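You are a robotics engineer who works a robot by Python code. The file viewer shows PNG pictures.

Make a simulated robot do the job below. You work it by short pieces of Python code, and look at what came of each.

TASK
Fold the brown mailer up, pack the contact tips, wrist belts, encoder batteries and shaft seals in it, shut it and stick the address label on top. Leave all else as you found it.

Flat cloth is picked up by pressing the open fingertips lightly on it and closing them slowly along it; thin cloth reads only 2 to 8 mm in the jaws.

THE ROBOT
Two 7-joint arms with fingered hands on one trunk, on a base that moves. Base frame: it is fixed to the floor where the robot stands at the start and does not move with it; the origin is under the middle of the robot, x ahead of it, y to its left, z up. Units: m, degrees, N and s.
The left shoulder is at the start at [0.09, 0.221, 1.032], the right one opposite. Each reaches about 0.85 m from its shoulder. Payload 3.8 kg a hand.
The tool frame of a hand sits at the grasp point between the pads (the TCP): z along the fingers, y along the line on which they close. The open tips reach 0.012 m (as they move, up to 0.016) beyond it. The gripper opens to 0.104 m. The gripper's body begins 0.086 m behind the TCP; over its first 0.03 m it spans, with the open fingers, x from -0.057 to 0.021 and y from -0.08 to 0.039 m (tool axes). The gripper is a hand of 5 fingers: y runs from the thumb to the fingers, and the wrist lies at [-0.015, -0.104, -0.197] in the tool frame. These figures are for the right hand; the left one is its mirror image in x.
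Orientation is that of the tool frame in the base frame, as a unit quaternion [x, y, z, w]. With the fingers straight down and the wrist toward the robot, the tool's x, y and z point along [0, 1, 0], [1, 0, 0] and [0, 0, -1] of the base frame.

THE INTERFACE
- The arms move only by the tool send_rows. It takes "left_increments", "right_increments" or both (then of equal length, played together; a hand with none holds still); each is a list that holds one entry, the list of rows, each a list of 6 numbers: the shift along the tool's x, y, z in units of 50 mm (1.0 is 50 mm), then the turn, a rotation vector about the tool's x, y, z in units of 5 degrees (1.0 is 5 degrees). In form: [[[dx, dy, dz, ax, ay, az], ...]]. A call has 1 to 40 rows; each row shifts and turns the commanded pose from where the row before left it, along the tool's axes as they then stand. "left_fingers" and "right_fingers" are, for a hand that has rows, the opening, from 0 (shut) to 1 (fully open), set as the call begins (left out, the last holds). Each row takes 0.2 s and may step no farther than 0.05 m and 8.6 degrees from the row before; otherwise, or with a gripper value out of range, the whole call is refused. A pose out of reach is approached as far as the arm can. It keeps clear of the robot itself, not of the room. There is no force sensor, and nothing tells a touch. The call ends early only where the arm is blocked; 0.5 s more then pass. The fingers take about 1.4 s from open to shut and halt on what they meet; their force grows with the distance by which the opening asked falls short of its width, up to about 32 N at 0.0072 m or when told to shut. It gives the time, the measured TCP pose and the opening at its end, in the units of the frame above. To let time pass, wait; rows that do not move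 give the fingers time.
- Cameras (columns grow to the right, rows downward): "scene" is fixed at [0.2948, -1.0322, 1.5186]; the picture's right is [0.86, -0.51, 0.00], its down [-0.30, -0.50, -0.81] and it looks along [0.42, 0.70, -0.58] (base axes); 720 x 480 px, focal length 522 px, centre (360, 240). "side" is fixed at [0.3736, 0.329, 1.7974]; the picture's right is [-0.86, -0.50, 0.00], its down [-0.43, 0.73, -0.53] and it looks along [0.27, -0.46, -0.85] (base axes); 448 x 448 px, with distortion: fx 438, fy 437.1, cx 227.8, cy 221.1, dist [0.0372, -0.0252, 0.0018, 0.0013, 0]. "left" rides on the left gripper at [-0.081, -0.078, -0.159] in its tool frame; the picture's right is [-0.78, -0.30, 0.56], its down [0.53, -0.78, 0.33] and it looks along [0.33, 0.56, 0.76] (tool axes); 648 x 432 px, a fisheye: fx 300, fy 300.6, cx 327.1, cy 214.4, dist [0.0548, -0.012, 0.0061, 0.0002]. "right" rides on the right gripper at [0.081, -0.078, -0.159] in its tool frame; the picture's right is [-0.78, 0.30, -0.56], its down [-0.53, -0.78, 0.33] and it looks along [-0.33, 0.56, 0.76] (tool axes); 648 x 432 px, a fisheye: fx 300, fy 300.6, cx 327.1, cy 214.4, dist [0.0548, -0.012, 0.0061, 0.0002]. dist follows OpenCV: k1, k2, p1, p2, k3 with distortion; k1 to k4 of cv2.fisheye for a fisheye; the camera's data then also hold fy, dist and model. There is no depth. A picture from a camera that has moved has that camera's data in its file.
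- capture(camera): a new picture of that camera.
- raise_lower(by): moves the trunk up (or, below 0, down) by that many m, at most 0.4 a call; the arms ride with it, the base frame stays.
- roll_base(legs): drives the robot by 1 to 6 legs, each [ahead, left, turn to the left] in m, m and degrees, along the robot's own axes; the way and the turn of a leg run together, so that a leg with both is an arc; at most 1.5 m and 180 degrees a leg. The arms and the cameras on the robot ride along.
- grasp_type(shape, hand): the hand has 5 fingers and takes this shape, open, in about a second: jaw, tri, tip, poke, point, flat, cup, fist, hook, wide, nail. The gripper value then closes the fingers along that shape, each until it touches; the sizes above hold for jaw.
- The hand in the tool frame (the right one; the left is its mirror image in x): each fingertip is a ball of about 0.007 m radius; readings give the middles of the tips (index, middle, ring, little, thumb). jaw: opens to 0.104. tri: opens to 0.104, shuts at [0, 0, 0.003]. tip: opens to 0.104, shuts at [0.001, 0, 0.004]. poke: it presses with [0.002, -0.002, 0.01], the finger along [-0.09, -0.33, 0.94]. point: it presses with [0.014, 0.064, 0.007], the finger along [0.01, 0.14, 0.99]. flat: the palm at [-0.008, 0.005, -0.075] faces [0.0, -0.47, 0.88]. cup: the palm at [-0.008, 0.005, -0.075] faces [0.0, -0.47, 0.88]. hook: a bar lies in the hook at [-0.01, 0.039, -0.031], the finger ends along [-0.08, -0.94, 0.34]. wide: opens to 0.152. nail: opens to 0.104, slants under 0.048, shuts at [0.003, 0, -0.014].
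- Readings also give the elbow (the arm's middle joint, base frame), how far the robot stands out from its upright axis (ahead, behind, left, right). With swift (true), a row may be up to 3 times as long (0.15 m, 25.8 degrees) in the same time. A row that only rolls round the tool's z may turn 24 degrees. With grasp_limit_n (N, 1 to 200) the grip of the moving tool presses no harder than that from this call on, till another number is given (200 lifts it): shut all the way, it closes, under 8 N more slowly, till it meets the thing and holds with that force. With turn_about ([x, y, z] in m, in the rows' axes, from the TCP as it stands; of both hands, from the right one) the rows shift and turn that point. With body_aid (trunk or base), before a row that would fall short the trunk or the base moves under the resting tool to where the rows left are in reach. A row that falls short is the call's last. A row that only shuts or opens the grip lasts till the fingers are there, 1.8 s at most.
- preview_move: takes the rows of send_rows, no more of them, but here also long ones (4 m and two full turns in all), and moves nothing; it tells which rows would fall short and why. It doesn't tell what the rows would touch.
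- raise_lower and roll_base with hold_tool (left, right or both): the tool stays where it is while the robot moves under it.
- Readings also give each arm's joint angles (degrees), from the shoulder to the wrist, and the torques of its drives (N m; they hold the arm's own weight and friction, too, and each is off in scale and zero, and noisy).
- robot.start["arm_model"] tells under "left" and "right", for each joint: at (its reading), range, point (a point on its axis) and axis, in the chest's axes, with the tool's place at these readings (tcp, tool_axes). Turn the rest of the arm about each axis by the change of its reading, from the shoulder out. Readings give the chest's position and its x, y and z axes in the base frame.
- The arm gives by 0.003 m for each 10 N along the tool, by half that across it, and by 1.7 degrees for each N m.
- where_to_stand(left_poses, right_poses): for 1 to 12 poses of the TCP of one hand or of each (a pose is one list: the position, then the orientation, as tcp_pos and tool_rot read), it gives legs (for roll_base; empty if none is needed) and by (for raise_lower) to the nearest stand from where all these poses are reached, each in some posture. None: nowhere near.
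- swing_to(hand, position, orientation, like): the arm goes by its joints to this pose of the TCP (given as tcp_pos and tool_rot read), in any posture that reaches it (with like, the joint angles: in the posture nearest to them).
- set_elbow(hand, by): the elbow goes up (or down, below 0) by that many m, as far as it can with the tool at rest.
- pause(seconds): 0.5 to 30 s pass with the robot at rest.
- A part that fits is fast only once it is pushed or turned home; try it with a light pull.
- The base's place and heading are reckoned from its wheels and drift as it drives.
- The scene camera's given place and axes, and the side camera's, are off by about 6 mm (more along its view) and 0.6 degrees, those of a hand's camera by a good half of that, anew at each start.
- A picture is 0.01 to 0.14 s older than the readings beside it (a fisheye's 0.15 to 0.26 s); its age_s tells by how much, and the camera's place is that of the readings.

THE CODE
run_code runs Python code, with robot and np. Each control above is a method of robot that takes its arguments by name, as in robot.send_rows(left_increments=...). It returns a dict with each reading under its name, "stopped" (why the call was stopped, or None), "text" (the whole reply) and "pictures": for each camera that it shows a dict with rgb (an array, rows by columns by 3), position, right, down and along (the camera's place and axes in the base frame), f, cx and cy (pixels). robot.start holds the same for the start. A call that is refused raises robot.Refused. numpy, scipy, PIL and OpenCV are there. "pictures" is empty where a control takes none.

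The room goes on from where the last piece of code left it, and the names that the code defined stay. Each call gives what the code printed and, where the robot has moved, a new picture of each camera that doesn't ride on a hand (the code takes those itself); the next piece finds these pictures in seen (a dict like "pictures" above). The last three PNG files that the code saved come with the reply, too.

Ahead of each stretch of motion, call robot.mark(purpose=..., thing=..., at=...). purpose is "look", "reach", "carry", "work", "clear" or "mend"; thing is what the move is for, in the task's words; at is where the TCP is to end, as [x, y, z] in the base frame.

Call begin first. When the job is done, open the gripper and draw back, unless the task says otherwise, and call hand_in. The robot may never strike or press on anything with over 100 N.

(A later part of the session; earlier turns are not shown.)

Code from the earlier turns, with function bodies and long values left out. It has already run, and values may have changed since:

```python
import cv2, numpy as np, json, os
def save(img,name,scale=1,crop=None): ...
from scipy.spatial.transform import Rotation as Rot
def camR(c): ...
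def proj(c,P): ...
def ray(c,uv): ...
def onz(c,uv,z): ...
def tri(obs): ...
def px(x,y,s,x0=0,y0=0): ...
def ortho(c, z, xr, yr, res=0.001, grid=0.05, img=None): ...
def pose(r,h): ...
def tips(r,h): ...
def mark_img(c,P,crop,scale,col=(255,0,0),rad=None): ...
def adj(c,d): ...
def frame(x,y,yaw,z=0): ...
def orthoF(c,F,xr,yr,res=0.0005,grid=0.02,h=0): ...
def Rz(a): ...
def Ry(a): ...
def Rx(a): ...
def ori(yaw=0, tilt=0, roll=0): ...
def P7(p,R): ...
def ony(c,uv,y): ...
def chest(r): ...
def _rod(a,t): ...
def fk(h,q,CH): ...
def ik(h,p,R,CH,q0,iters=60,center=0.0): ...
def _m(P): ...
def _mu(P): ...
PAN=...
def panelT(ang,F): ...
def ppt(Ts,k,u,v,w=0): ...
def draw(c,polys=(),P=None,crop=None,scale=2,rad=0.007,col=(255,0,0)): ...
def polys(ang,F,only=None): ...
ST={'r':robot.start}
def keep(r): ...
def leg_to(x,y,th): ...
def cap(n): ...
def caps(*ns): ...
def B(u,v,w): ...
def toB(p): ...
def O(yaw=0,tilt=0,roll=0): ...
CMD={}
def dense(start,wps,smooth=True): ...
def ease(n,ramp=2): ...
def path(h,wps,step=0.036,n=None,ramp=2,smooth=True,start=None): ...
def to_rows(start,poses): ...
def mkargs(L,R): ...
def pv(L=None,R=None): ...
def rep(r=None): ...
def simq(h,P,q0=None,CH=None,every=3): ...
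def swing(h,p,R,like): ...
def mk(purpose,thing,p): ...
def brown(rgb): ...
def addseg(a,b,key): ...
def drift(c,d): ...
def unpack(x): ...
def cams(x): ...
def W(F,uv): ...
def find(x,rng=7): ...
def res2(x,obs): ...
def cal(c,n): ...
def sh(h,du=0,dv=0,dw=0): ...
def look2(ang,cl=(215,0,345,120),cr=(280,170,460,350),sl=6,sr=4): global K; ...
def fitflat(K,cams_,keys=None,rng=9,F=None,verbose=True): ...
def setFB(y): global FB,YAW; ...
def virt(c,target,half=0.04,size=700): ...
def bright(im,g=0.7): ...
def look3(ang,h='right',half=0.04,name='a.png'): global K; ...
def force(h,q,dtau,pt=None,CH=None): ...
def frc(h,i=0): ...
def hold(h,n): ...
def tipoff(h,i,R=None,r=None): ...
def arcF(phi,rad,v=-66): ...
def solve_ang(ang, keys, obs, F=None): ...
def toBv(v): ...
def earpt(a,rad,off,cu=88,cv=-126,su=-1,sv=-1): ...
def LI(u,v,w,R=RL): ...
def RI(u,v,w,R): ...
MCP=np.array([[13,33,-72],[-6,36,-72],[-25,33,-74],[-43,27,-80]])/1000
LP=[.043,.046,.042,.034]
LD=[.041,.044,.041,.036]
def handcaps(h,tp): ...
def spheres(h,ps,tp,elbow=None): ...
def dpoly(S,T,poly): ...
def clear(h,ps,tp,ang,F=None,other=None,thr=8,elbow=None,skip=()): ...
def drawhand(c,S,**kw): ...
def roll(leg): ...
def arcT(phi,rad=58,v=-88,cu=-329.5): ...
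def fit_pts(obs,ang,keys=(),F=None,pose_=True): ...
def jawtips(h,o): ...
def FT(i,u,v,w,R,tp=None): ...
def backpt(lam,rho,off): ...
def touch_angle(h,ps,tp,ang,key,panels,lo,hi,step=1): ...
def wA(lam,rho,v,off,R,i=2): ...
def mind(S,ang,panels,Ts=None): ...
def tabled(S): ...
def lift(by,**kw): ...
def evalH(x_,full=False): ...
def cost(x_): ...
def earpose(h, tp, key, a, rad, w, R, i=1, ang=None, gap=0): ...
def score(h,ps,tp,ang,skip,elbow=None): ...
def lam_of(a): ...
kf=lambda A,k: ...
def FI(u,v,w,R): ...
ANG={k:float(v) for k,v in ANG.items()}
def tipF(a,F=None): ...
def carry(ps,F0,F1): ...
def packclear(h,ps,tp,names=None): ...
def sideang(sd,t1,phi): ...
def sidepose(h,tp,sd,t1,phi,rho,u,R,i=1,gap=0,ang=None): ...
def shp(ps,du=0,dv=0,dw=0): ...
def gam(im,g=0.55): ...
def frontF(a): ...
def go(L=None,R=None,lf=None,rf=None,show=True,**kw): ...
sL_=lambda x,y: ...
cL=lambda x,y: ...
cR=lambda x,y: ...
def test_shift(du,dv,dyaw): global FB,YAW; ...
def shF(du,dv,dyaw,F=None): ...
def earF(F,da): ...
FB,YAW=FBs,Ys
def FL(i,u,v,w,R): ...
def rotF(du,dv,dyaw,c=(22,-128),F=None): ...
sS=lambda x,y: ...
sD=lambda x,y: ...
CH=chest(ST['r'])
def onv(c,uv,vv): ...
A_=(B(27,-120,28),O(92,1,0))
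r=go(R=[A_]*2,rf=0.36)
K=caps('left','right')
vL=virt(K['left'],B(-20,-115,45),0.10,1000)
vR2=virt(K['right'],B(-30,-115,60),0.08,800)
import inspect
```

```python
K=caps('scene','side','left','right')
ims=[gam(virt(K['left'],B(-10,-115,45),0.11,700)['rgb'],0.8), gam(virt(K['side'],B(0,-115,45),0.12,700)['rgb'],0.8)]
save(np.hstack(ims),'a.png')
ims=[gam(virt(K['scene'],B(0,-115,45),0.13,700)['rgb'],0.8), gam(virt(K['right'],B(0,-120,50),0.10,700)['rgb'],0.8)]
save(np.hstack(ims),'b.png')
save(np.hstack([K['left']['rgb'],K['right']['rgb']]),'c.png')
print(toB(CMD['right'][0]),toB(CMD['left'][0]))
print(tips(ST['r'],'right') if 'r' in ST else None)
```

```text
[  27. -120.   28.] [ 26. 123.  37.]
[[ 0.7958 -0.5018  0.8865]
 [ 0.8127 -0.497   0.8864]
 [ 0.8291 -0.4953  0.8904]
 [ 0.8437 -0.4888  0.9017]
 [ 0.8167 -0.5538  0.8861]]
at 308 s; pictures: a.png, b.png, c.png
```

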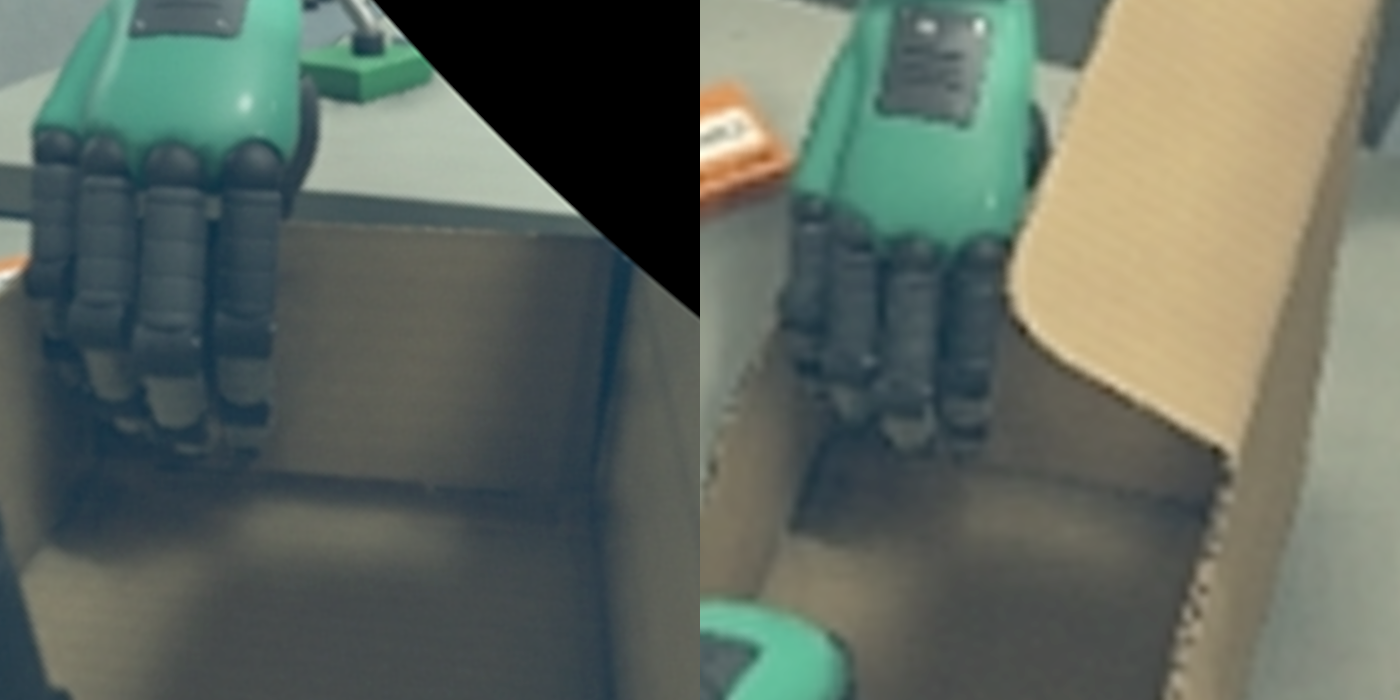

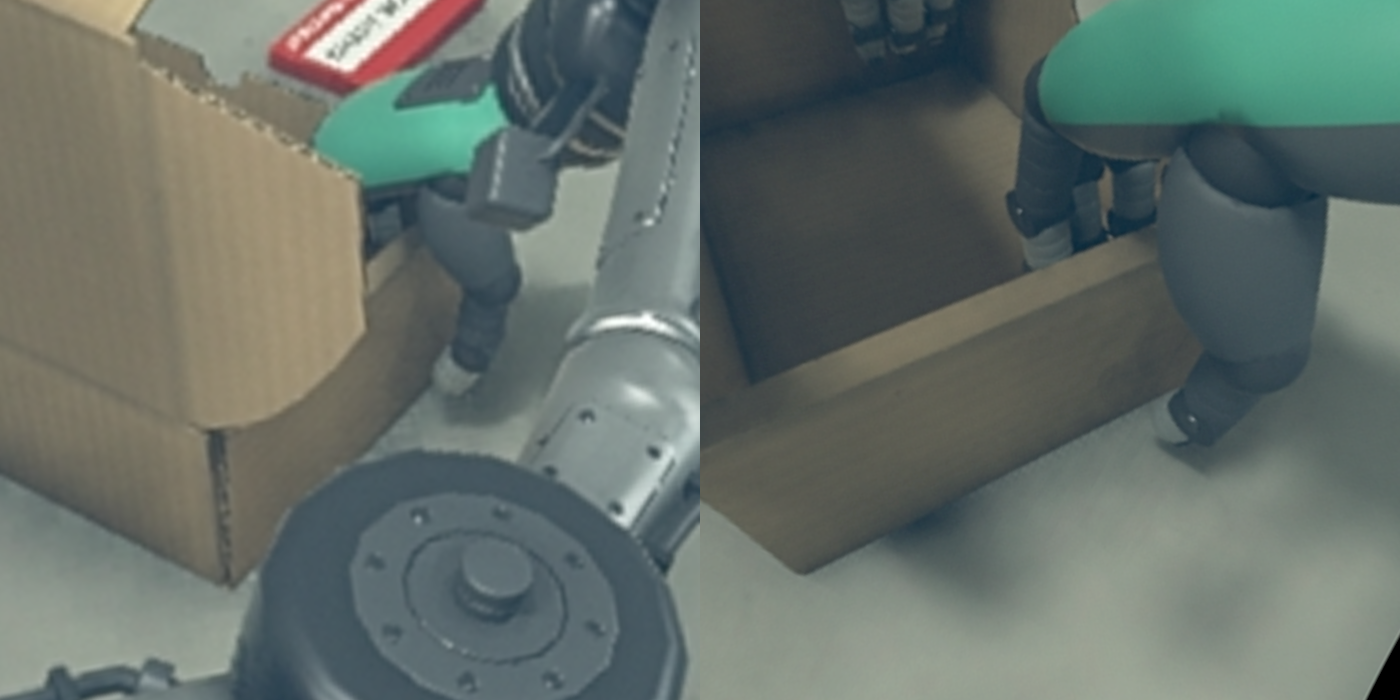

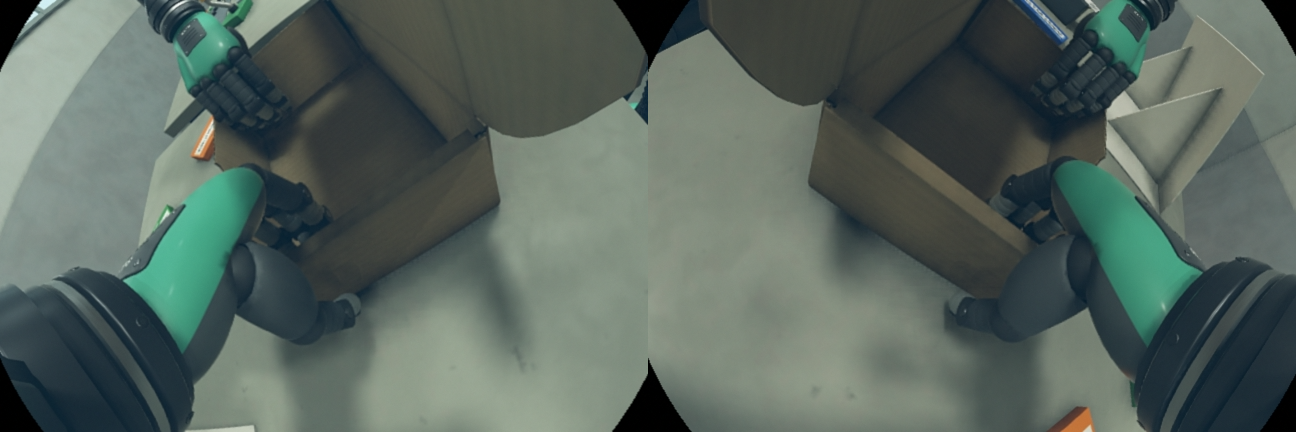

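```python
def enh(im,lo=None,hi=None):
    im=im.astype(float); lo=np.percentile(im,1) if lo is None else lo; hi=np.percentile(im,80) if hi is None else hi
    return (np.clip((im-lo)/(hi-lo),0,1)**0.8*255).astype(np.uint8)
a=virt(K['left'],B(-50,122,70),0.06,700)['rgb'][:,::-1]; b=virt(K['right'],B(-50,-122,70),0.06,700)['rgb']
save(np.hstack([enh(a,10,130),enh(b,10,130)]),'a.png')
a=virt(K['right'],B(-30,120,40),0.08,700)['rgb'][:,::-1]; b=virt(K['left'],B(-30,-120,40),0.08,700)['rgb']
save(np.hstack([enh(a,10,110),enh(b,10,110)]),'b.png')
print(toB(K['left']['position']),toB(K['right']['position']))
```

```text
[-51.9 208.8 197.5] [ -50.1 -207.   186.2]
at 308 s; pictures: a.png, b.png
```

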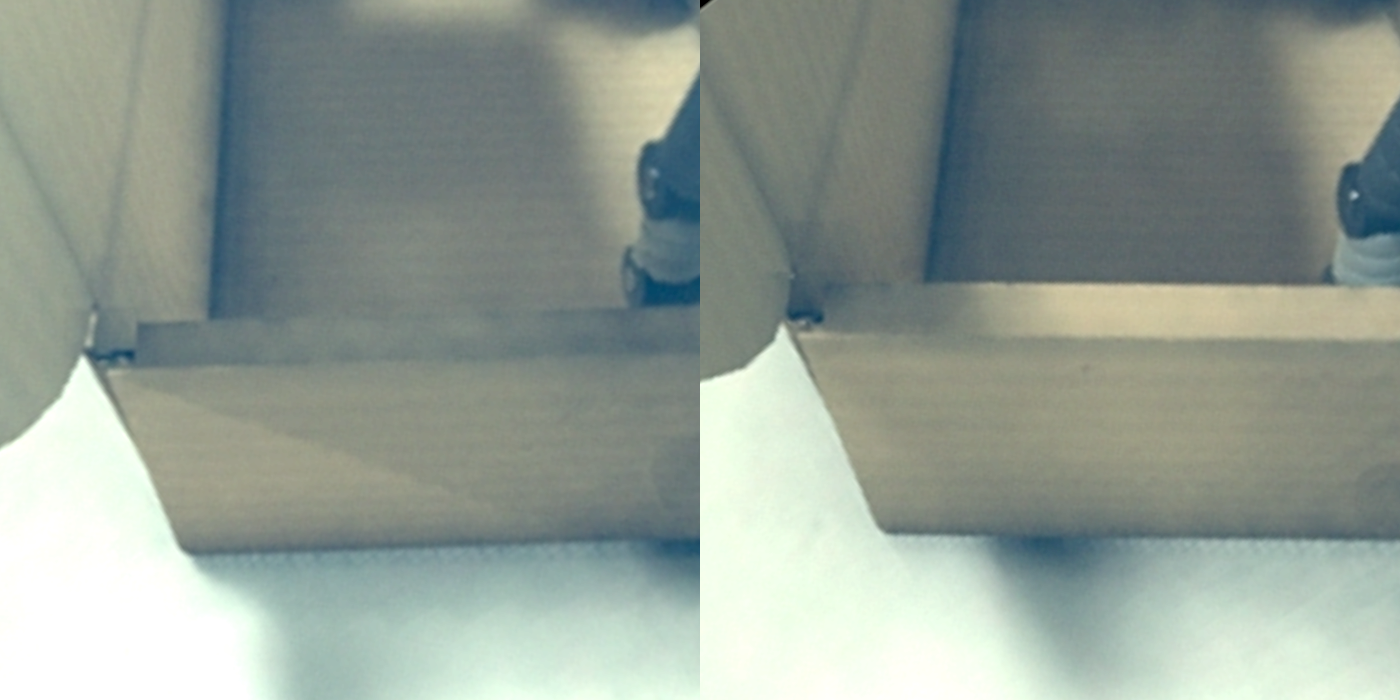

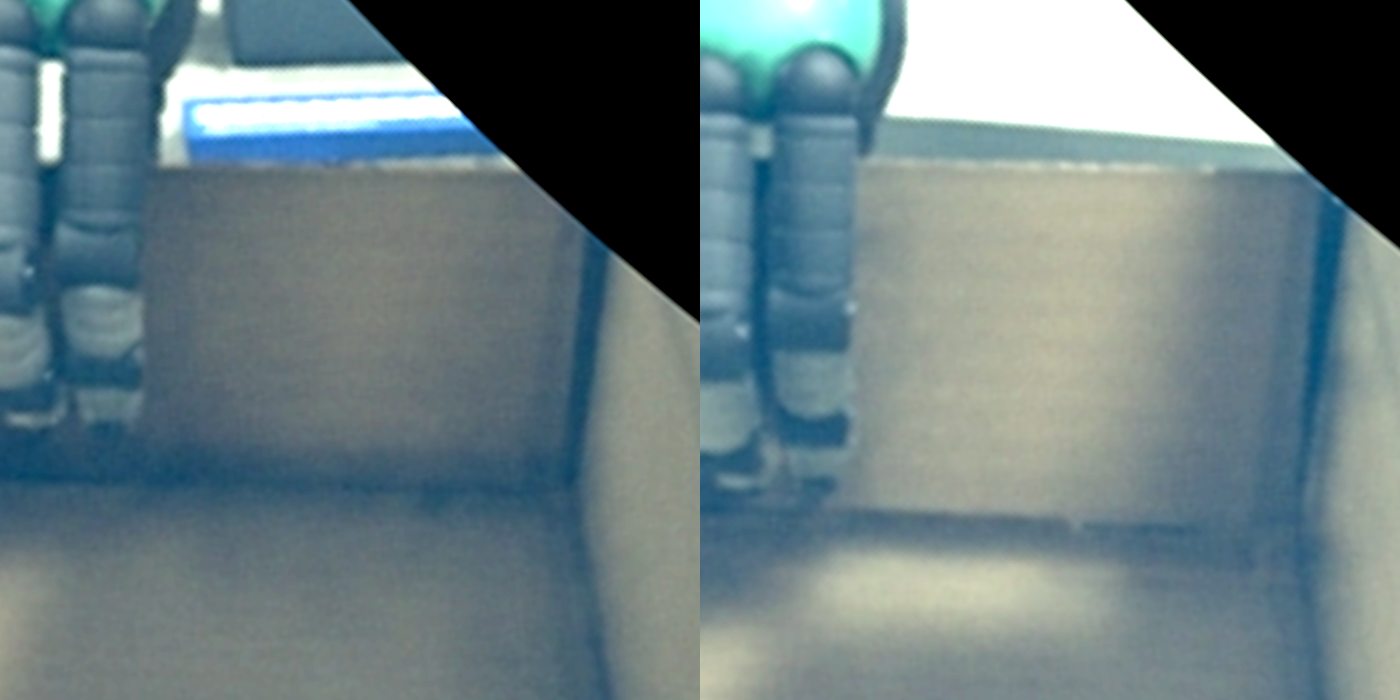

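```python
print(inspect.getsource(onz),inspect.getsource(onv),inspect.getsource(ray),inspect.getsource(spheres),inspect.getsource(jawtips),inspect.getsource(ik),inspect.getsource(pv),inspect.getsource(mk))
vl=virt(K['left'],B(-50,122,70),0.06,700); vr=virt(K['right'],B(-50,-122,70),0.06,700)
def hitw(c,uv,w):
    d=ray(c,uv); d=np.ravel(d); p=c['position']; t=(B(0,0,w)[2]-p[2])/d[2]; return toB(p+t*d)
def hitv(c,uv,v):
    d=np.ravel(ray(c,uv)); p=c['position']; n=FB[:3,1]; t=((B(0,v,0)-p)@n)/(d@n); return toB(p+t*d)
for uv in [(512,552),(699-620,542)]: print('L bottom',hitw(vl,uv,-1))
for uv in [(699-137,368),(9,355),(699-137,324),(39,307)]: print('L top',hitw(vl,uv,81))
for uv in [(185,530),(699,541)]: print('R bottom',hitw(vr,uv,-1))
for uv in [(130,335),(699,343),(225,283),(699,286)]: print('R top',hitw(vr,uv,81))
vl2=virt(K['left'],B(-30,-120,40),0.08,700); vr2=virt(K['right'],B(-30,120,40),0.08,700)
print('R inner top edge from left cam',[hitv(vl2,uv,-118) for uv in [(170,165),(590,174)]])
print('L inner top edge from right cam',[hitv(vr2,(699-uv[0],uv[1]),122) for uv in [(170,169),(510,173)]])
print([toB(t) for t in tips(ST['r'],'right')]); print([toB(t) for t in tips(ST['r'],'left')])
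```

```text
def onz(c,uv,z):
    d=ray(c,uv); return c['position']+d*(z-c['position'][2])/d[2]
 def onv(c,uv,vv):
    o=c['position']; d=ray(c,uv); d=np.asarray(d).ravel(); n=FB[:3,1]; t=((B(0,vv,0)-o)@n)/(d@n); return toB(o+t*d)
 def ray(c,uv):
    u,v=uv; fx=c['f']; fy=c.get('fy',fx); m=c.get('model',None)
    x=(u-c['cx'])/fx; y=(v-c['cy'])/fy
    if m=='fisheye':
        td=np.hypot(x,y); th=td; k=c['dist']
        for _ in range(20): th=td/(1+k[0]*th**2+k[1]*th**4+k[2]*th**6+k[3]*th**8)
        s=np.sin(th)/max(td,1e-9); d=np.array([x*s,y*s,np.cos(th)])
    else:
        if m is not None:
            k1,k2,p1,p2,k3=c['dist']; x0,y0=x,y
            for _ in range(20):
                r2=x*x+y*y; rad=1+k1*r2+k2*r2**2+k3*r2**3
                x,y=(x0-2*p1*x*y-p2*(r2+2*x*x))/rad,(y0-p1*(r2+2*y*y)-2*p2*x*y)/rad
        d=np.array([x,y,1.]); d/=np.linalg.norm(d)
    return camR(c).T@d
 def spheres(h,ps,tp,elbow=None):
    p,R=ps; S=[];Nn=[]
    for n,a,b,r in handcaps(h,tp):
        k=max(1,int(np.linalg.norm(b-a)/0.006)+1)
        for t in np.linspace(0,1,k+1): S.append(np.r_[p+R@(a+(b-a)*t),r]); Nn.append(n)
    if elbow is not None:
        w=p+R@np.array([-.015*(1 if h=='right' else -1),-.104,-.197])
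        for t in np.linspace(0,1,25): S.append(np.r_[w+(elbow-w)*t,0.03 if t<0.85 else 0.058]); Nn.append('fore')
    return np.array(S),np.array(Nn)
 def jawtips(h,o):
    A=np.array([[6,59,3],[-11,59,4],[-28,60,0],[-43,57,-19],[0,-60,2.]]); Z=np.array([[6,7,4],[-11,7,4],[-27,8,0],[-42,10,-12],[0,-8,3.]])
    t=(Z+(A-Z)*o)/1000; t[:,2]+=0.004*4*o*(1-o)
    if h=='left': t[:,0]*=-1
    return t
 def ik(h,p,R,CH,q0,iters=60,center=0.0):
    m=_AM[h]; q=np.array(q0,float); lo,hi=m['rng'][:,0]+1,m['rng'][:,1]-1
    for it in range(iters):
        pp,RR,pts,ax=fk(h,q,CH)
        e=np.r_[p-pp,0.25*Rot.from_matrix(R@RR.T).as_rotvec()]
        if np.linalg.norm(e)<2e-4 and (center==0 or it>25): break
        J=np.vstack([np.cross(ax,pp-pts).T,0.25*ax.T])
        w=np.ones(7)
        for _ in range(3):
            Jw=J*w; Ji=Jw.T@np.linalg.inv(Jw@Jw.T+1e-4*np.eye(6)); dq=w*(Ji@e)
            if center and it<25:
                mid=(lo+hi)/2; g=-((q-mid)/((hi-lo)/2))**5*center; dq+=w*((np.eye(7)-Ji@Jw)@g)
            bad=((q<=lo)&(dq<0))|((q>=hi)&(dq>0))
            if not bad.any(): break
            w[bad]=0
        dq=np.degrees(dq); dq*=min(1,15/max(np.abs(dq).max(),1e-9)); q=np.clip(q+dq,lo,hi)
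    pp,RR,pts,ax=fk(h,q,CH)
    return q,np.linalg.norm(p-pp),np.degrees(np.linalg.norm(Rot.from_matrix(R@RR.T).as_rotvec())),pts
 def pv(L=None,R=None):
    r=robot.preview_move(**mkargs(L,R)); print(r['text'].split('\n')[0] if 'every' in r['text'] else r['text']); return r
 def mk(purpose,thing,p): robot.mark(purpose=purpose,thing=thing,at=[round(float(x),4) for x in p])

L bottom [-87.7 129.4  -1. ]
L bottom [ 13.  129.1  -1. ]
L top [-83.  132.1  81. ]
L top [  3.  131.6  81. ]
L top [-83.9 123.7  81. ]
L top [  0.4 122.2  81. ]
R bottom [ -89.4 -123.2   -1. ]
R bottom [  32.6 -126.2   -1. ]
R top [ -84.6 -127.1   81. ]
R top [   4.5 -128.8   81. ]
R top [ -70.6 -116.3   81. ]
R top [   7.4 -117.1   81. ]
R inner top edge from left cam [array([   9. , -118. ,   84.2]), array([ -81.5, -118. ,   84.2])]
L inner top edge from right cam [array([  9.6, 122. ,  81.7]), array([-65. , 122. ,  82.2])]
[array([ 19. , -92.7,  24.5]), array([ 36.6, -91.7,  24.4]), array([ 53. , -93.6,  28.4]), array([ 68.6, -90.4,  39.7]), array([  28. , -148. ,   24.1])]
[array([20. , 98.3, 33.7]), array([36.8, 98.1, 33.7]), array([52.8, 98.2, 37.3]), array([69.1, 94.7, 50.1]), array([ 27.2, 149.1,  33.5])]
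at 308 s; pictures: none, as the robot has not moved
```

```python
ANG.update(sideang(1,90,270)); ANG.update({'sR':88,'rR':55,'iR':90})
def JT(h,o,i,u,v,w,R): return (B(u,v,w)-R@jawtips(h,o)[i],R)
oR,oL=0.08,0.05
for tR,uR,tL,uL in [(20,-10,30,38),(20,-20,30,38),(25,-25,32,40),(15,-20,30,38)]:
    PR=JT('right',oR,1,uR,-120.5,88,O(89,tR,0)); PL=JT('left',oL,1,uL,-111,28,O(-91,tL,0))
    A2=dict(ANG); A2.update(sideang(-1,90,270))
    qR,eR,_,pR=ik('right',*PR,CH,ST['r']['right_joints'] if 'right_joints' in ST['r'] else None,center=0.03) if 'right_joints' in ST['r'] else (None,None,None,None)
    print(tR,uR,tL,uL,'R:',clear('right',PR,jawtips('right',oR),A2,other=(PL,jawtips('left',oL)),thr=15),'| L:',clear('left',PL,jawtips('left',oL),A2,thr=15))
print([k for k in ST['r'].keys()])
```

```text
20 -10 30 38 R: eBR:idxD6,midD11,thb8 sR:idxD4,midD4,rngD6,thb4 rR:idxD-1,midD-1,rngD3,litD15,thb5 iR:idxD0,midD0,rngD4,thb13 HAND:rngD-idxP4 | L: base:thb11 front:litP11,litD11 eFR:idxP4,idxD5,midP-5,midD-4,rngP2,rngD4,litD13 sR:idxP6,idxD8,midP-3,midD-1,rngP5,rngD6 rR:idxP3,idxD6,midP-3,midD2,rngP1,rngD2 iR:idxP-2,idxD-1,midP-9,midD-8,rngP-4,rngD-2,litD7
20 -20 30 38 R: eBR:idxD4,midD8,thb7 sR:idxD4,midD4,rngD6,thb4 rR:idxD-1,midD-1,rngD3,litD15,thb5 iR:idxD0,midD0,rngD4,thb13 HAND:rngD-idxP10 | L: base:thb11 front:litP11,litD11 eFR:idxP4,idxD5,midP-5,midD-4,rngP2,rngD4,litD13 sR:idxP6,idxD8,midP-3,midD-1,rngP5,rngD6 rR:idxP3,idxD6,midP-3,midD2,rngP1,rngD2 iR:idxP-2,idxD-1,midP-9,midD-8,rngP-4,rngD-2,litD7
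25 -25 32 40 R: eBR:idxD4,midD6,rngD15,thb6 sR:idxD4,midD4,rngD6,thb3 rR:idxD-1,midD-1,rngD3,litD15,thb5 iR:idxD0,midD0,rngD4,thb12 HAND:litD-idxP15 | L: base:thb10 front:litP9,litD9 eFR:idxP5,idxD6,midP-4,midD-2,rngP4,rngD5,litD13 rL:wr14 iL:wr15 sR:idxP7,idxD9,midP-1,midD0,rngP6,rngD8 rR:idxP5,idxD7,midP-3,midD2,rngP2,rngD3 iR:idxP-1,idxD0,midP-10,midD-8,rngP-2,rngD-1,litD7
15 -20 30 38 R: eBR:idxD4,midD8,thb8 sR:idxD4,midD4,rngD6,thb5 rR:idxD-1,midD-1,rngD3,thb6 iR:idxD0,midD0,rngD4,thb13 HAND:litD-idxP9 | L: base:thb11 front:litP11,litD11 eFR:idxP4,idxD5,midP-5,midD-4,rngP2,rngD4,litD13 sR:idxP6,idxD8,midP-3,midD-1,rngP5,rngD6 rR:idxP3,idxD6,midP-3,midD2,rngP1,rngD2 iR:idxP-2,idxD-1,midP-9,midD-8,rngP-4,rngD-2,litD7
['stopped', 'text', 'clock', 'left_tcp_pos', 'left_tool_rot', 'left_finger_gap', 'left_shape', 'left_fingertips', 'left_joint angles', 'left_joint torques', 'left_elbow', 'right_tcp_pos', 'right_tool_rot', 'right_finger_gap', 'right_shape', 'right_fingertips', 'right_joint angles', 'right_joint torques', 'right_elbow', "right joints allow a turn about the tool's z of", 'trunk travel left (down, up)', 'robot x, y, heading', 'stands out', 'chest position', 'chest axes', 'pictures']
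at 308 s; pictures: none, as the robot has not moved
```

```python
A2=dict(ANG); A2.update(sideang(-1,90,270))
PR=JT('right',oR,1,-22,-120.5,88,O(89,24,0))
for oL in (0.4,0.6,0.8,1.0):
  for tL,wt in [(10,32),(15,36),(20,40),(25,42),(30,44)]:
    PL=JT('left',oL,1,38,-111.5,wt,O(-91,tL,0))
    print(oL,tL,wt,clear('left',PL,jawtips('left',oL),A2,thr=8,other=(PR,jawtips('right',oR)),skip=('sR','rR','eFR')))
```

```text
0.4 10 32 iR:idxP-9,idxD-7,midP-7,midD-8,rngP-9,rngD-8,litD3 HAND:idxP-litD2
0.4 15 36 iR:idxP-5,idxD-4,midP-7,midD-8,rngP-7,rngD-5,litD4 HAND:idxP-litD5
0.4 20 40 iR:idxP-1,idxD0,midP-7,midD-8,rngP-1,rngD-1,litD6 HAND:idxP-litD8
0.4 25 42 iR:idxP2,idxD1,midP-4,midD-4,rngP3,rngD1,litD7 HAND:idxP-litD10
0.4 30 44 iR:idxP6,idxD1,midP1,midD-1,rngP7,rngD2 HAND:idxP-litD12
0.6 10 32 iR:idxP-4,idxD-2,midP-9,midD-8,rngP-5,rngD-3,litD4 HAND:idxP-litD9
0.6 15 36 iR:idxP0,idxD1,midP-9,midD-8,rngP-1,rngD1,litD6 HAND:idxP-litD12
0.6 20 40 base:thb7 iR:idxP4,idxD2,midP-4,midD-3,rngP4,rngD1,litD7 HAND:idxP-rngD12
0.6 25 42 base:thb3 iR:idxP7,idxD2,midP0,midD0,rngD1 HAND:idxP-rngD14
0.6 30 44 base:thb-1 iR:idxD2,midP5,midD1,rngD2 table:thb0 HAND:idxP-rngD16
0.8 10 32 iR:idxP2,idxD1,midP-8,midD-6,rngP1,rngD0,litD5 HAND:idxP-rngD14
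0.8 15 36 base:thb4 iR:idxP5,idxD2,midP-4,midD-2,rngP5,rngD1,litD7 HAND:idxP-rngD15
0.8 20 40 base:thb0 iR:idxD2,midP1,midD1,rngD1 table:thb2 HAND:idxP-rngD16
0.8 25 42 base:thb-6 iR:idxD2,midP5,midD1,rngD1 table:thb-3 HAND:idxP-rngD17
0.8 30 44 base:thb-6 iR:idxD2,midD1,rngD2 table:thb-9 HAND:idxP-rngD20
1.0 10 32 base:thb5 iR:idxP7,idxD1,midP-2,midD0,rngP7,rngD0,litD6 HAND:idxP-rngD18
1.0 15 36 base:thb-1 iR:idxD2,midP2,midD1,rngD1 table:thb1 HAND:idxP-rngD19
1.0 20 40 base:thb-7 iR:idxD2,midP6,midD1,rngD1 table:thb-4 HAND:idxP-rngD20
1.0 25 42 base:thb-9 iR:idxD2,midD1,rngD1 table:thb-12 HAND:idxP-rngD22
1.0 30 44 base:thb-8 sL:wr6 rL:wl7,wr5 iL:wl7,wr6 iR:idxD2,midD1,rngD2 table:thb-19 HAND:idxP-rngD24
at 308 s; pictures: none, as the robot has not moved
```

```python
oL=1.0
for uR,tR,yR in [(-22,24,89),(-35,28,89),(-40,30,95),(-45,32,100)]:
    PR=JT('right',oR,1,uR,-120.0,88,O(yR,tR,0)); PL=JT('left',oL,1,39,-111.5,38,O(-91,14,0))
    print(uR,tR,yR,'R',clear('right',PR,jawtips('right',oR),A2,thr=20,other=(PL,jawtips('left',oL)),skip=('sR','rR','iR','eBR')),'| L',clear('left',PL,jawtips('left',oL),A2,thr=14,skip=('sR','rR','eFR')))
    q,e,er,pts=ik('right',*PR,CH,ST['r']['right_joint angles'],center=0.03); print('   ',q.round(),round(e,4),toB(pts[3]),toB(pts[5]))
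    Lp=path('left',[(B(26,123,110),O(-92,2,0)),(B(28,40,110),O(-91,10,0)),(PL[0]+B(0,45,15)-B(0,0,0),PL[1]),PL])
    Rp=path('right',[(B(27,-122,110),O(92,4,0)),(PR[0]+[0,0,0.02],PR[1]),PR],n=len(Lp))
    pv(Lp,Rp)
q,e,er,pts=ik('left',*PL,CH,ST['r']['left_joint angles'],center=0.03); print('   ',q.round(),round(e,4),toB(pts[3]),toB(pts[5]))
rep()
```

```text
-22 24 89 R HAND:rngD-idxP18 | L base:thb3 front:litP10,litD10 iR:idxP10,idxD2,midP1,midD1,rngP10,rngD1,litD8 table:thb5
    [ 70.  56. -59.  78. 132. -75. -77.] 0.0 [-341.5 -383.5  211.8] [ -21.3 -308.   225.9]
every row is in reach
-35 28 89 R HAND:litD-idxP25 | L base:thb3 front:litP10,litD10 iR:idxP10,idxD2,midP1,midD1,rngP10,rngD1,litD8 table:thb5
    [ 66.  58. -56.  81. 136. -74. -79.] 0.0 [-355.2 -391.6  206. ] [ -34.4 -317.2  212.5]
every row is in reach
-40 30 95 R HAND:litD-idxP26 | L base:thb3 front:litP10,litD10 iR:idxP10,idxD2,midP1,midD1,rngP10,rngD1,litD8 table:thb5
    [ 67.  54. -56.  75. 137. -81. -84.] 0.0 [-342.2 -380.3  201.1] [ -18.4 -320.3  205.5]
every row is in reach
-45 32 100 R wR:palm18 HAND:litD-idxP28 | L base:thb3 front:litP10,litD10 iR:idxP10,idxD2,midP1,midD1,rngP10,rngD1,litD8 table:thb5
    [ 67.  51. -56.  70. 138. -88. -87.] 0.0 [-331.2 -369.8  197.7] [  -5.4 -321.5  198.4]
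every row is in reach
    [ 78.  -1. -59.  38.  99. -67. -67.] 0.0 [-242.2  253.9  200.5] [ 46.6  95.7 193.7]
left tcpB [ 26.5 123.6  36.9] err [ 0.5  0.6 -0.1] rot [-0.2  0.2  0.3] gap 0.0367 idx [20.  98.3 33.7] thb [ 27.2 149.1  33.5]
    q [78.4, 22.6, -61.4, 59.4, 98.3, -79.0, -63.0] tau [18.81, 0.64, 4.08, 2.21, 0.46, 0.32, 0.03] elb [-250.   374.8  200.8] tips [[-5.7, 25.3, 4.2], [0.0, -25.6, 2.4]]
right tcpB [  26.6 -120.9   27.7] err [-0.4 -0.9 -0.3] rot [0.3 0.3 0.1] gap 0.0409 idx [ 19.  -92.7  24.5] thb [  28.  -148.    24.1]
    q [83.8, 38.8, -74.2, 60.2, 113.8, -78.9, -75.0] tau [15.83, 2.24, 7.92, 2.14, 0.75, 0.21, 0.1] elb [-270.8 -317.6  230.4] tips [[6.5, 28.4, 3.9], [-0.5, -27.2, 3.0]]
at 308 s; pictures: scene, side
```

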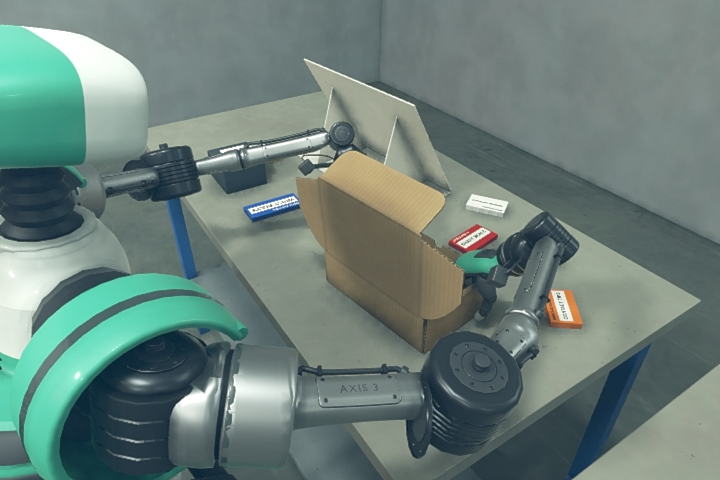

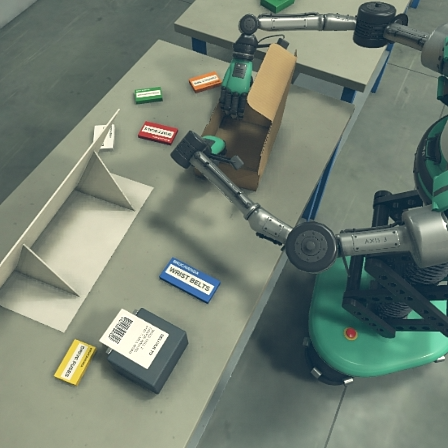

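```python
print(MCP,LP,LD)
def toolplane(c,h,x,y0=-0.09,y1=0.08,z0=-0.13,z1=0.03,s=5000):
    p,R=pose(ST['r'],h)
    ys=np.arange(y0,y1,1/s); zs=np.arange(z0,z1,1/s); Y,Z=np.meshgrid(ys,zs)
    P=p+(np.c_[np.full(Y.size,x),Y.ravel(),Z.ravel()])@R.T
    uv=proj(c,P).astype(np.float32)
    im=cv2.remap(c['rgb'],uv[:,0].reshape(Y.shape),uv[:,1].reshape(Y.shape),cv2.INTER_CUBIC)
    im=enh(im,5,150).copy()
    for y in np.arange(-0.08,0.08,0.02):
        X=int((y-y0)*s); cv2.line(im,(X,0),(X,im.shape[0]),(255,0,0),1); cv2.putText(im,'%d'%round(y*1000),(X+2,12),0,0.45,(255,255,0),1)
    for z in np.arange(-0.12,0.03,0.02):
        Yy=int((z-z0)*s); cv2.line(im,(0,Yy),(im.shape[1],Yy),(255,0,0),1); cv2.putText(im,'%d'%round(z*1000),(2,Yy-2),0,0.45,(255,255,0),1)
    return im
save(np.hstack([toolplane(K['right'],'right',0.008),toolplane(K['left'],'left',-0.008)]),'a.png')
```

```text
[[ 0.013  0.033 -0.072]
 [-0.006  0.036 -0.072]
 [-0.025  0.033 -0.074]
 [-0.043  0.027 -0.08 ]] [0.043, 0.046, 0.042, 0.034] [0.041, 0.044, 0.041, 0.036]
at 308 s; pictures: a.png
```

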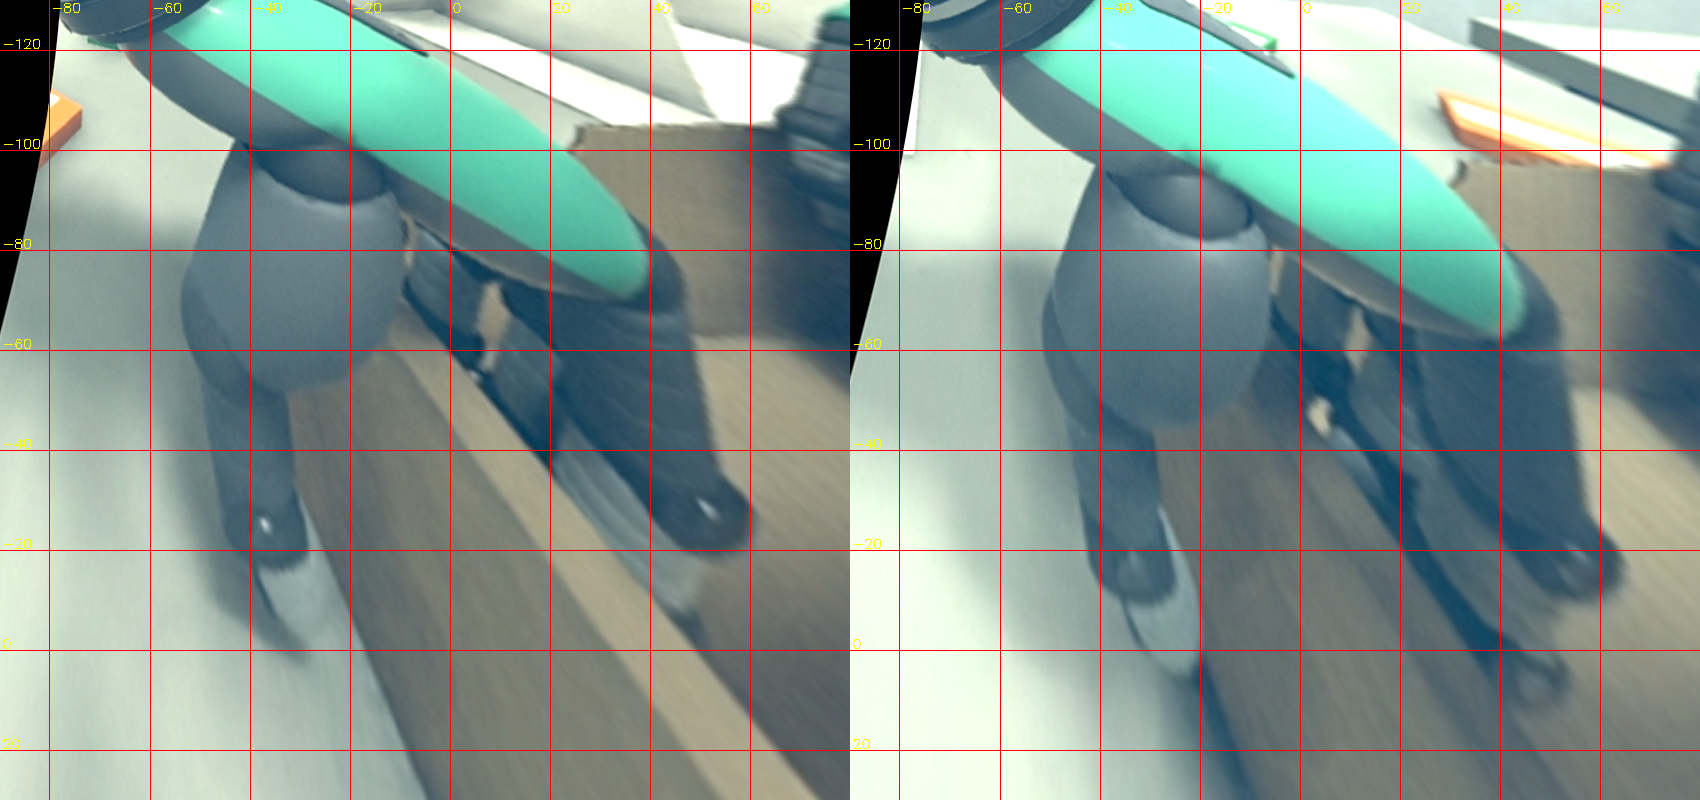

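```python
def RB(axis,deg): return Rot.from_rotvec(FB[:3,axis]*np.radians(deg)).as_matrix()
def palmgap(ps,vw=-119.5,ww=84.5):
    # height of an ellipsoid-like palm slab above the strip's inner edge
    p,R=ps; n=np.array([0,-.47,.88]); n/=np.linalg.norm(n); t=np.array([0,.88,.47]); t/=np.linalg.norm(t)
    c=np.array([-.018,.005,-.075])-n*.013; best=(1e9,None)
    for s in np.arange(-.06,.03,.001):
        for a in np.linspace(0,np.pi,40):
            q=toB(p+R@(c+t*s+np.array([.039*np.cos(a),0,0])+n*.013*np.sin(a)))
            if abs(q[1]-vw)<1 and q[2]-ww<best[0]: best=(q[2]-ww,q)
    return best
for tl,rl,uu in [(8,25,38),(10,32,42),(12,32,42),(12,38,44)]:
    Rq=RB(1,-rl)@O(89,tl,0)
    PS=(B(uu,-121.5,22),Rq)
    tp=jawtips('right',0.1)
    q,e,er,pts=ik('right',*PS,CH,ST['r']['right_joint angles'],center=0.03)
    print(tl,rl,uu,'tips',[toB(PS[0]+Rq@t).round().tolist() for t in tp],'palm',palmgap(PS))
    print('   ',q.round(),round(e,4),toB(pts[3]),toB(pts[5]),clear('right',PS,tp,A2,thr=20,elbow=pts[3],skip=('eFR','eBR')))
```

```text
8 25 38 tips [[34.0, -109.0, 16.0], [50.0, -109.0, 23.0], [63.0, -109.0, 34.0], [71.0, -109.0, 52.0], [40.0, -134.0, 16.0]] palm (np.float64(2.299999999999997), array([  -4.5, -118.7,   86.8]))
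    [ 70.  53. -66.  82. 112. -53. -86.] 0.0 [-332.8 -374.   204.8] [ -26.9 -252.7  191.3] base:idxD9,midD16,thb9 front:rngD17,litD10 sR:idxD12,palm4,midD12,rngD12,litP12,litD12,thbB10,thb-5 rR:idxP14,palm0,midP19,rngP17,litP5,litD5,thbB15 iR:idxP13,idxD4,palm1,midP18,midD4,rngP17,rngD4,litP4,litD3,thbB19,thb4 table:thb10
10 32 42 tips [[39.0, -108.0, 16.0], [53.0, -109.0, 25.0], [65.0, -109.0, 37.0], [71.0, -110.0, 56.0], [45.0, -134.0, 16.0]] palm (np.float64(-4.599999999999994), array([ -13.6, -118.6,   79.9]))
    [ 66.  55. -63.  85. 114. -47. -94.] 0.0 [-345.7 -381.6  197.6] [ -40.6 -258.9  178.1] base:idxD9,midD18,thb9 front:rngD15,litD10 sR:idxP18,idxD13,palm-3,midD12,rngD12,litP11,litD11,thbB12,thb-5 rR:idxP11,palm-6,midP15,rngP15,litP4,litD4,thbB19 iR:idxP10,idxD4,palm-6,midP15,midD4,rngP15,rngD4,litP3,litD3,thb4 table:thb10
12 32 42 tips [[38.0, -108.0, 17.0], [53.0, -109.0, 26.0], [64.0, -109.0, 38.0], [70.0, -110.0, 56.0], [46.0, -134.0, 16.0]] palm (np.float64(-5.200000000000003), array([ -11.4, -118.7,   79.3]))
    [ 65.  55. -62.  84. 116. -48. -97.] 0.0 [-346.1 -380.2  193.4] [ -38.1 -264.9  173.9] base:idxD9,midD18,thb9 front:rngD15,litD10 sR:idxP16,idxD13,palm-4,midD12,rngD12,litP9,litD10,thbB14,thb-5 rR:idxP8,palm-7,midP13,rngP13,litP2,litD2 iR:idxP7,idxD4,palm-7,midP13,midD4,rngP13,rngD4,litP2,litD2,thb4 table:thb9
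12 38 44 tips [[41.0, -108.0, 16.0], [55.0, -109.0, 27.0], [65.0, -109.0, 40.0], [69.0, -110.0, 59.0], [48.0, -134.0, 16.0]] palm (np.float64(-11.299999999999997), array([ -18.7, -119.1,   73.2]))
    [  62.   56.  -60.   87.  117.  -43. -102.] 0.0 [-356.7 -386.4  189.6] [ -51.6 -265.   164.6] base:idxD9,midD19,thb9 front:rngD15,litD12 sR:idxP16,idxD13,palm-10,midP19,midD12,rngD12,litP10,litD10,thbB14,thb-5 rR:idxP9,palm-13,midP12,rngP13,litP3,litD2 iR:idxP7,idxD4,palm-13,midP11,midD4,rngP12,rngD4,litP2,litD2,thb4 table:thb10
at 308 s; pictures: none, as the robot has not moved
```

```python
Rq=RB(1,-32)@O(89,10,0)
Rp=path('right',[(B(32,-120.5,31),RB(1,-10)@O(91,7,0)),(B(40,-120.5,34),Rq)],n=8)
A3=dict(ANG); A3.update({'sR':88,'rR':66,'iR':99})
q=ST['r']['right_joint angles']
for ps in Rp:
    q,e,er,pts=ik('right',*ps,CH,q); print(toB(ps[0]),clear('right',ps,jawtips('right',0.36),A3,thr=12,elbow=pts[3],skip=('eFR','eBR','iR')))
r=pv(None,Rp)
if 'every' in r['text']:
    mk('mend','right side wall of the mailer',Rp[-1][0]); go(None,Rp)
    K=caps('left','right','side')
    save(np.hstack([enh(virt(K['left'],B(0,-120,50),0.09,700)['rgb'],10,130),enh(virt(K['right'],B(0,-122,60),0.08,700)['rgb'],10,150)]),'a.png')
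```

```text
[  27.9 -120.1   28.6] front:litD11 sR:thbB6,thb7 rR:thbB7
[  29.5 -120.3   29.6] front:litD10 sR:thbB8,thb7 rR:thbB9
[  31.9 -120.5   30.9] front:litD10 sR:thbB11,thb7 rR:thbB12
[  34.1 -120.6   32. ] front:litD10 sR:thb7
[  36.2 -120.7   32.8] front:litD11 sR:thb7
[  38.2 -120.6   33.6] sR:thb7 rR:palm8
[  39.4 -120.5   33.9] sR:palm11,thb6 rR:palm5
[  40.  -120.5   34. ] sR:palm9,thb6 rR:palm4
every row is in reach
["right joints allow a turn about the tool's z of: [30.0, -130.0]"]
left tcpB [ 26.3 123.5  36.8] err [ 0.3  0.5 -0.2] rot [-0.2  0.2  0.3] gap 0.0367 idx [19.8 98.3 33.6] thb [ 27.  149.   33.4]
    q [78.2, 22.4, -61.5, 59.1, 98.3, -78.9, -63.2] tau [19.17, 0.9, 4.65, 2.41, 0.47, 0.32, 0.01] elb [-249.1  375.9  204.5] tips [[-5.7, 25.3, 4.2], [0.0, -25.6, 2.4]]
right tcpB [  40.1 -121.3   34.4] err [ 0.1 -0.8  0.4] rot [ 0.3 -0.   0.2] gap 0.0381 idx [ 35.7 -96.   32.3] thb [  44.3 -147.5   27.8]
    q [68.5, 56.9, -64.8, 87.4, 114.9, -47.1, -92.4] tau [13.11, 4.52, 9.4, 2.86, 0.63, 0.65, 0.19] elb [-347.4 -387.5  201.8] tips [[5.3, 24.9, 4.0], [-0.5, -27.2, 3.0]]
at 310 s; pictures: scene, side, a.png
```

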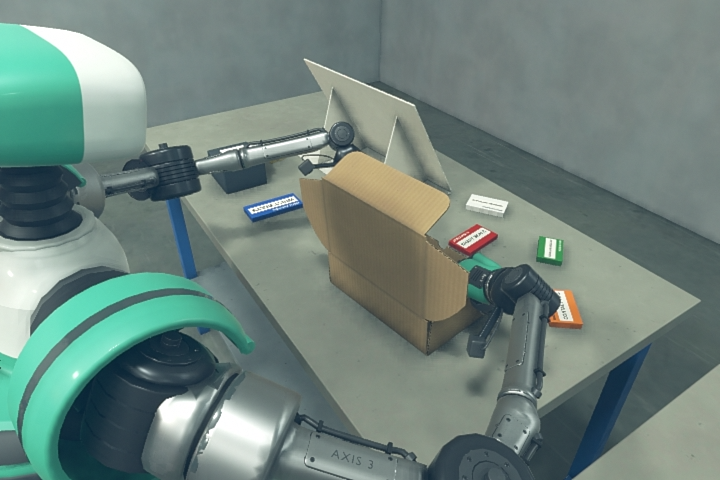

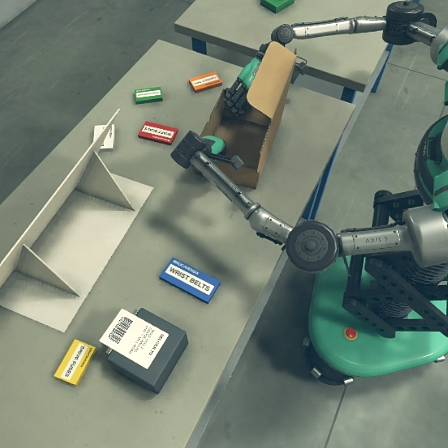

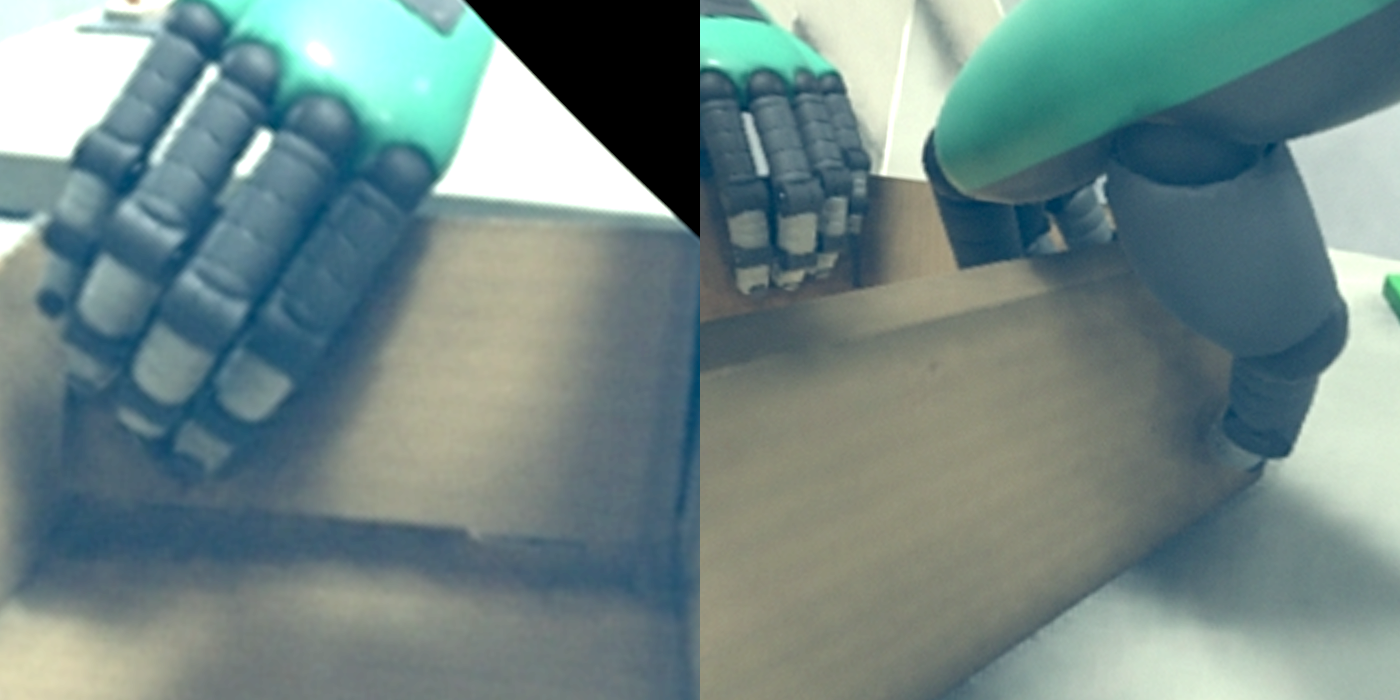

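```python
vr=virt(K['right'],B(0,-122,60),0.08,700)
print(toB(K['right']['position']))
for uv in [(245,697),(400,580),(545,485)]: print('R bottom',hitw(vr,uv,-1))
for uv in [(200,332),(400,283)]: print('R top outer',hitw(vr,uv,81),hitv(vr,uv,-135))
for uv in [(200,283),(400,245)]: print('R top inner',hitv(vr,uv,-126))
print('palm',hitv(vr,(290,200),-118))
vl=virt(K['left'],B(-50,122,70),0.06,700)
save(np.hstack([enh(vl['rgb'][:,::-1],10,130),enh(virt(K['right'],B(-10,-125,80),0.04,700)['rgb'],10,150)]),'a.png')
```

```text
[-105.  -227.2  111.5]
R bottom [ -43.  -134.9   -1. ]
R bottom [   7.2 -132.8   -1. ]
R bottom [  75.5 -134.4   -1. ]
R top outer [ -52.6 -143.6   81. ] [ -47.2 -135.    77.8]
R top outer [  -8.9 -144.3   81. ] [   1.8 -135.    77.6]
R top inner [ -40.9 -126.    83.3]
R top inner [  11.9 -126.    83.1]
palm [ -13.2 -118.    94.5]
at 310 s; pictures: a.png
```

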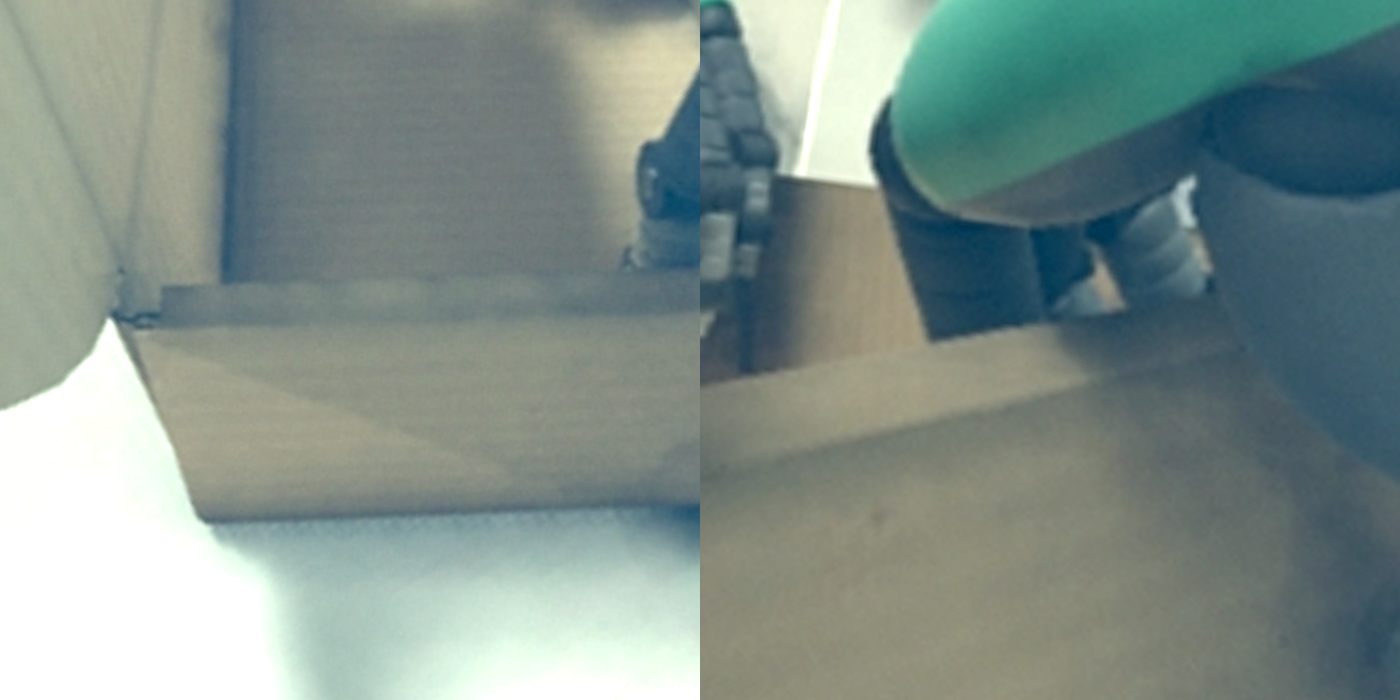

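```python
Rp=path('right',[(B(41,-126,30),Rq)],n=4)+[(B(41,-126,30),Rq)]*3
mk('mend','right side wall of the mailer',Rp[-1][0]); go(None,Rp,rf=0,grasp_limit_n=16)
print([toB(t) for t in tips(ST['r'],'right')])
K=caps('left','right')
save(np.hstack([enh(virt(K['left'],B(0,-120,50),0.09,700)['rgb'],10,130),enh(virt(K['right'],B(-10,-125,80),0.04,700)['rgb'],10,150)]),'a.png')
```

```text
["right joints allow a turn about the tool's z of: [30.0, -130.0]"]
left tcpB [ 26.5 123.6  36.9] err [ 0.5  0.6 -0.1] rot [-0.2  0.2  0.3] gap 0.0367 idx [20.  98.3 33.7] thb [ 27.2 149.1  33.5]
    q [78.2, 22.4, -61.5, 59.1, 98.3, -78.9, -63.2] tau [18.76, 0.26, 4.48, 2.3, 0.47, 0.31, -0.05] elb [-249.1  375.9  204.5] tips [[-5.7, 25.3, 4.2], [0.0, -25.6, 2.4]]
right tcpB [  41.1 -127.    30.6] err [ 0.1 -1.   0.6] rot [0.2 0.1 0.2] gap 0.016 idx [  36.2 -115.8   26.8] thb [  42.4 -136.1   29. ]
    q [67.8, 56.9, -64.4, 86.5, 115.5, -47.4, -93.7] tau [13.63, 3.67, 9.62, 2.96, 0.78, 0.71, 0.17] elb [-346.2 -386.4  205.5] tips [[6.3, 10.8, 2.6], [-0.4, -9.3, 0.4]]
[array([  36.2, -115.8,   26.8]), array([  51.1, -115.7,   35.8]), array([  63.9, -114.9,   48.1]), array([  70.1, -115.8,   65.3]), array([  42.4, -136.1,   29. ])]
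at 312 s; pictures: scene, side, a.png
```

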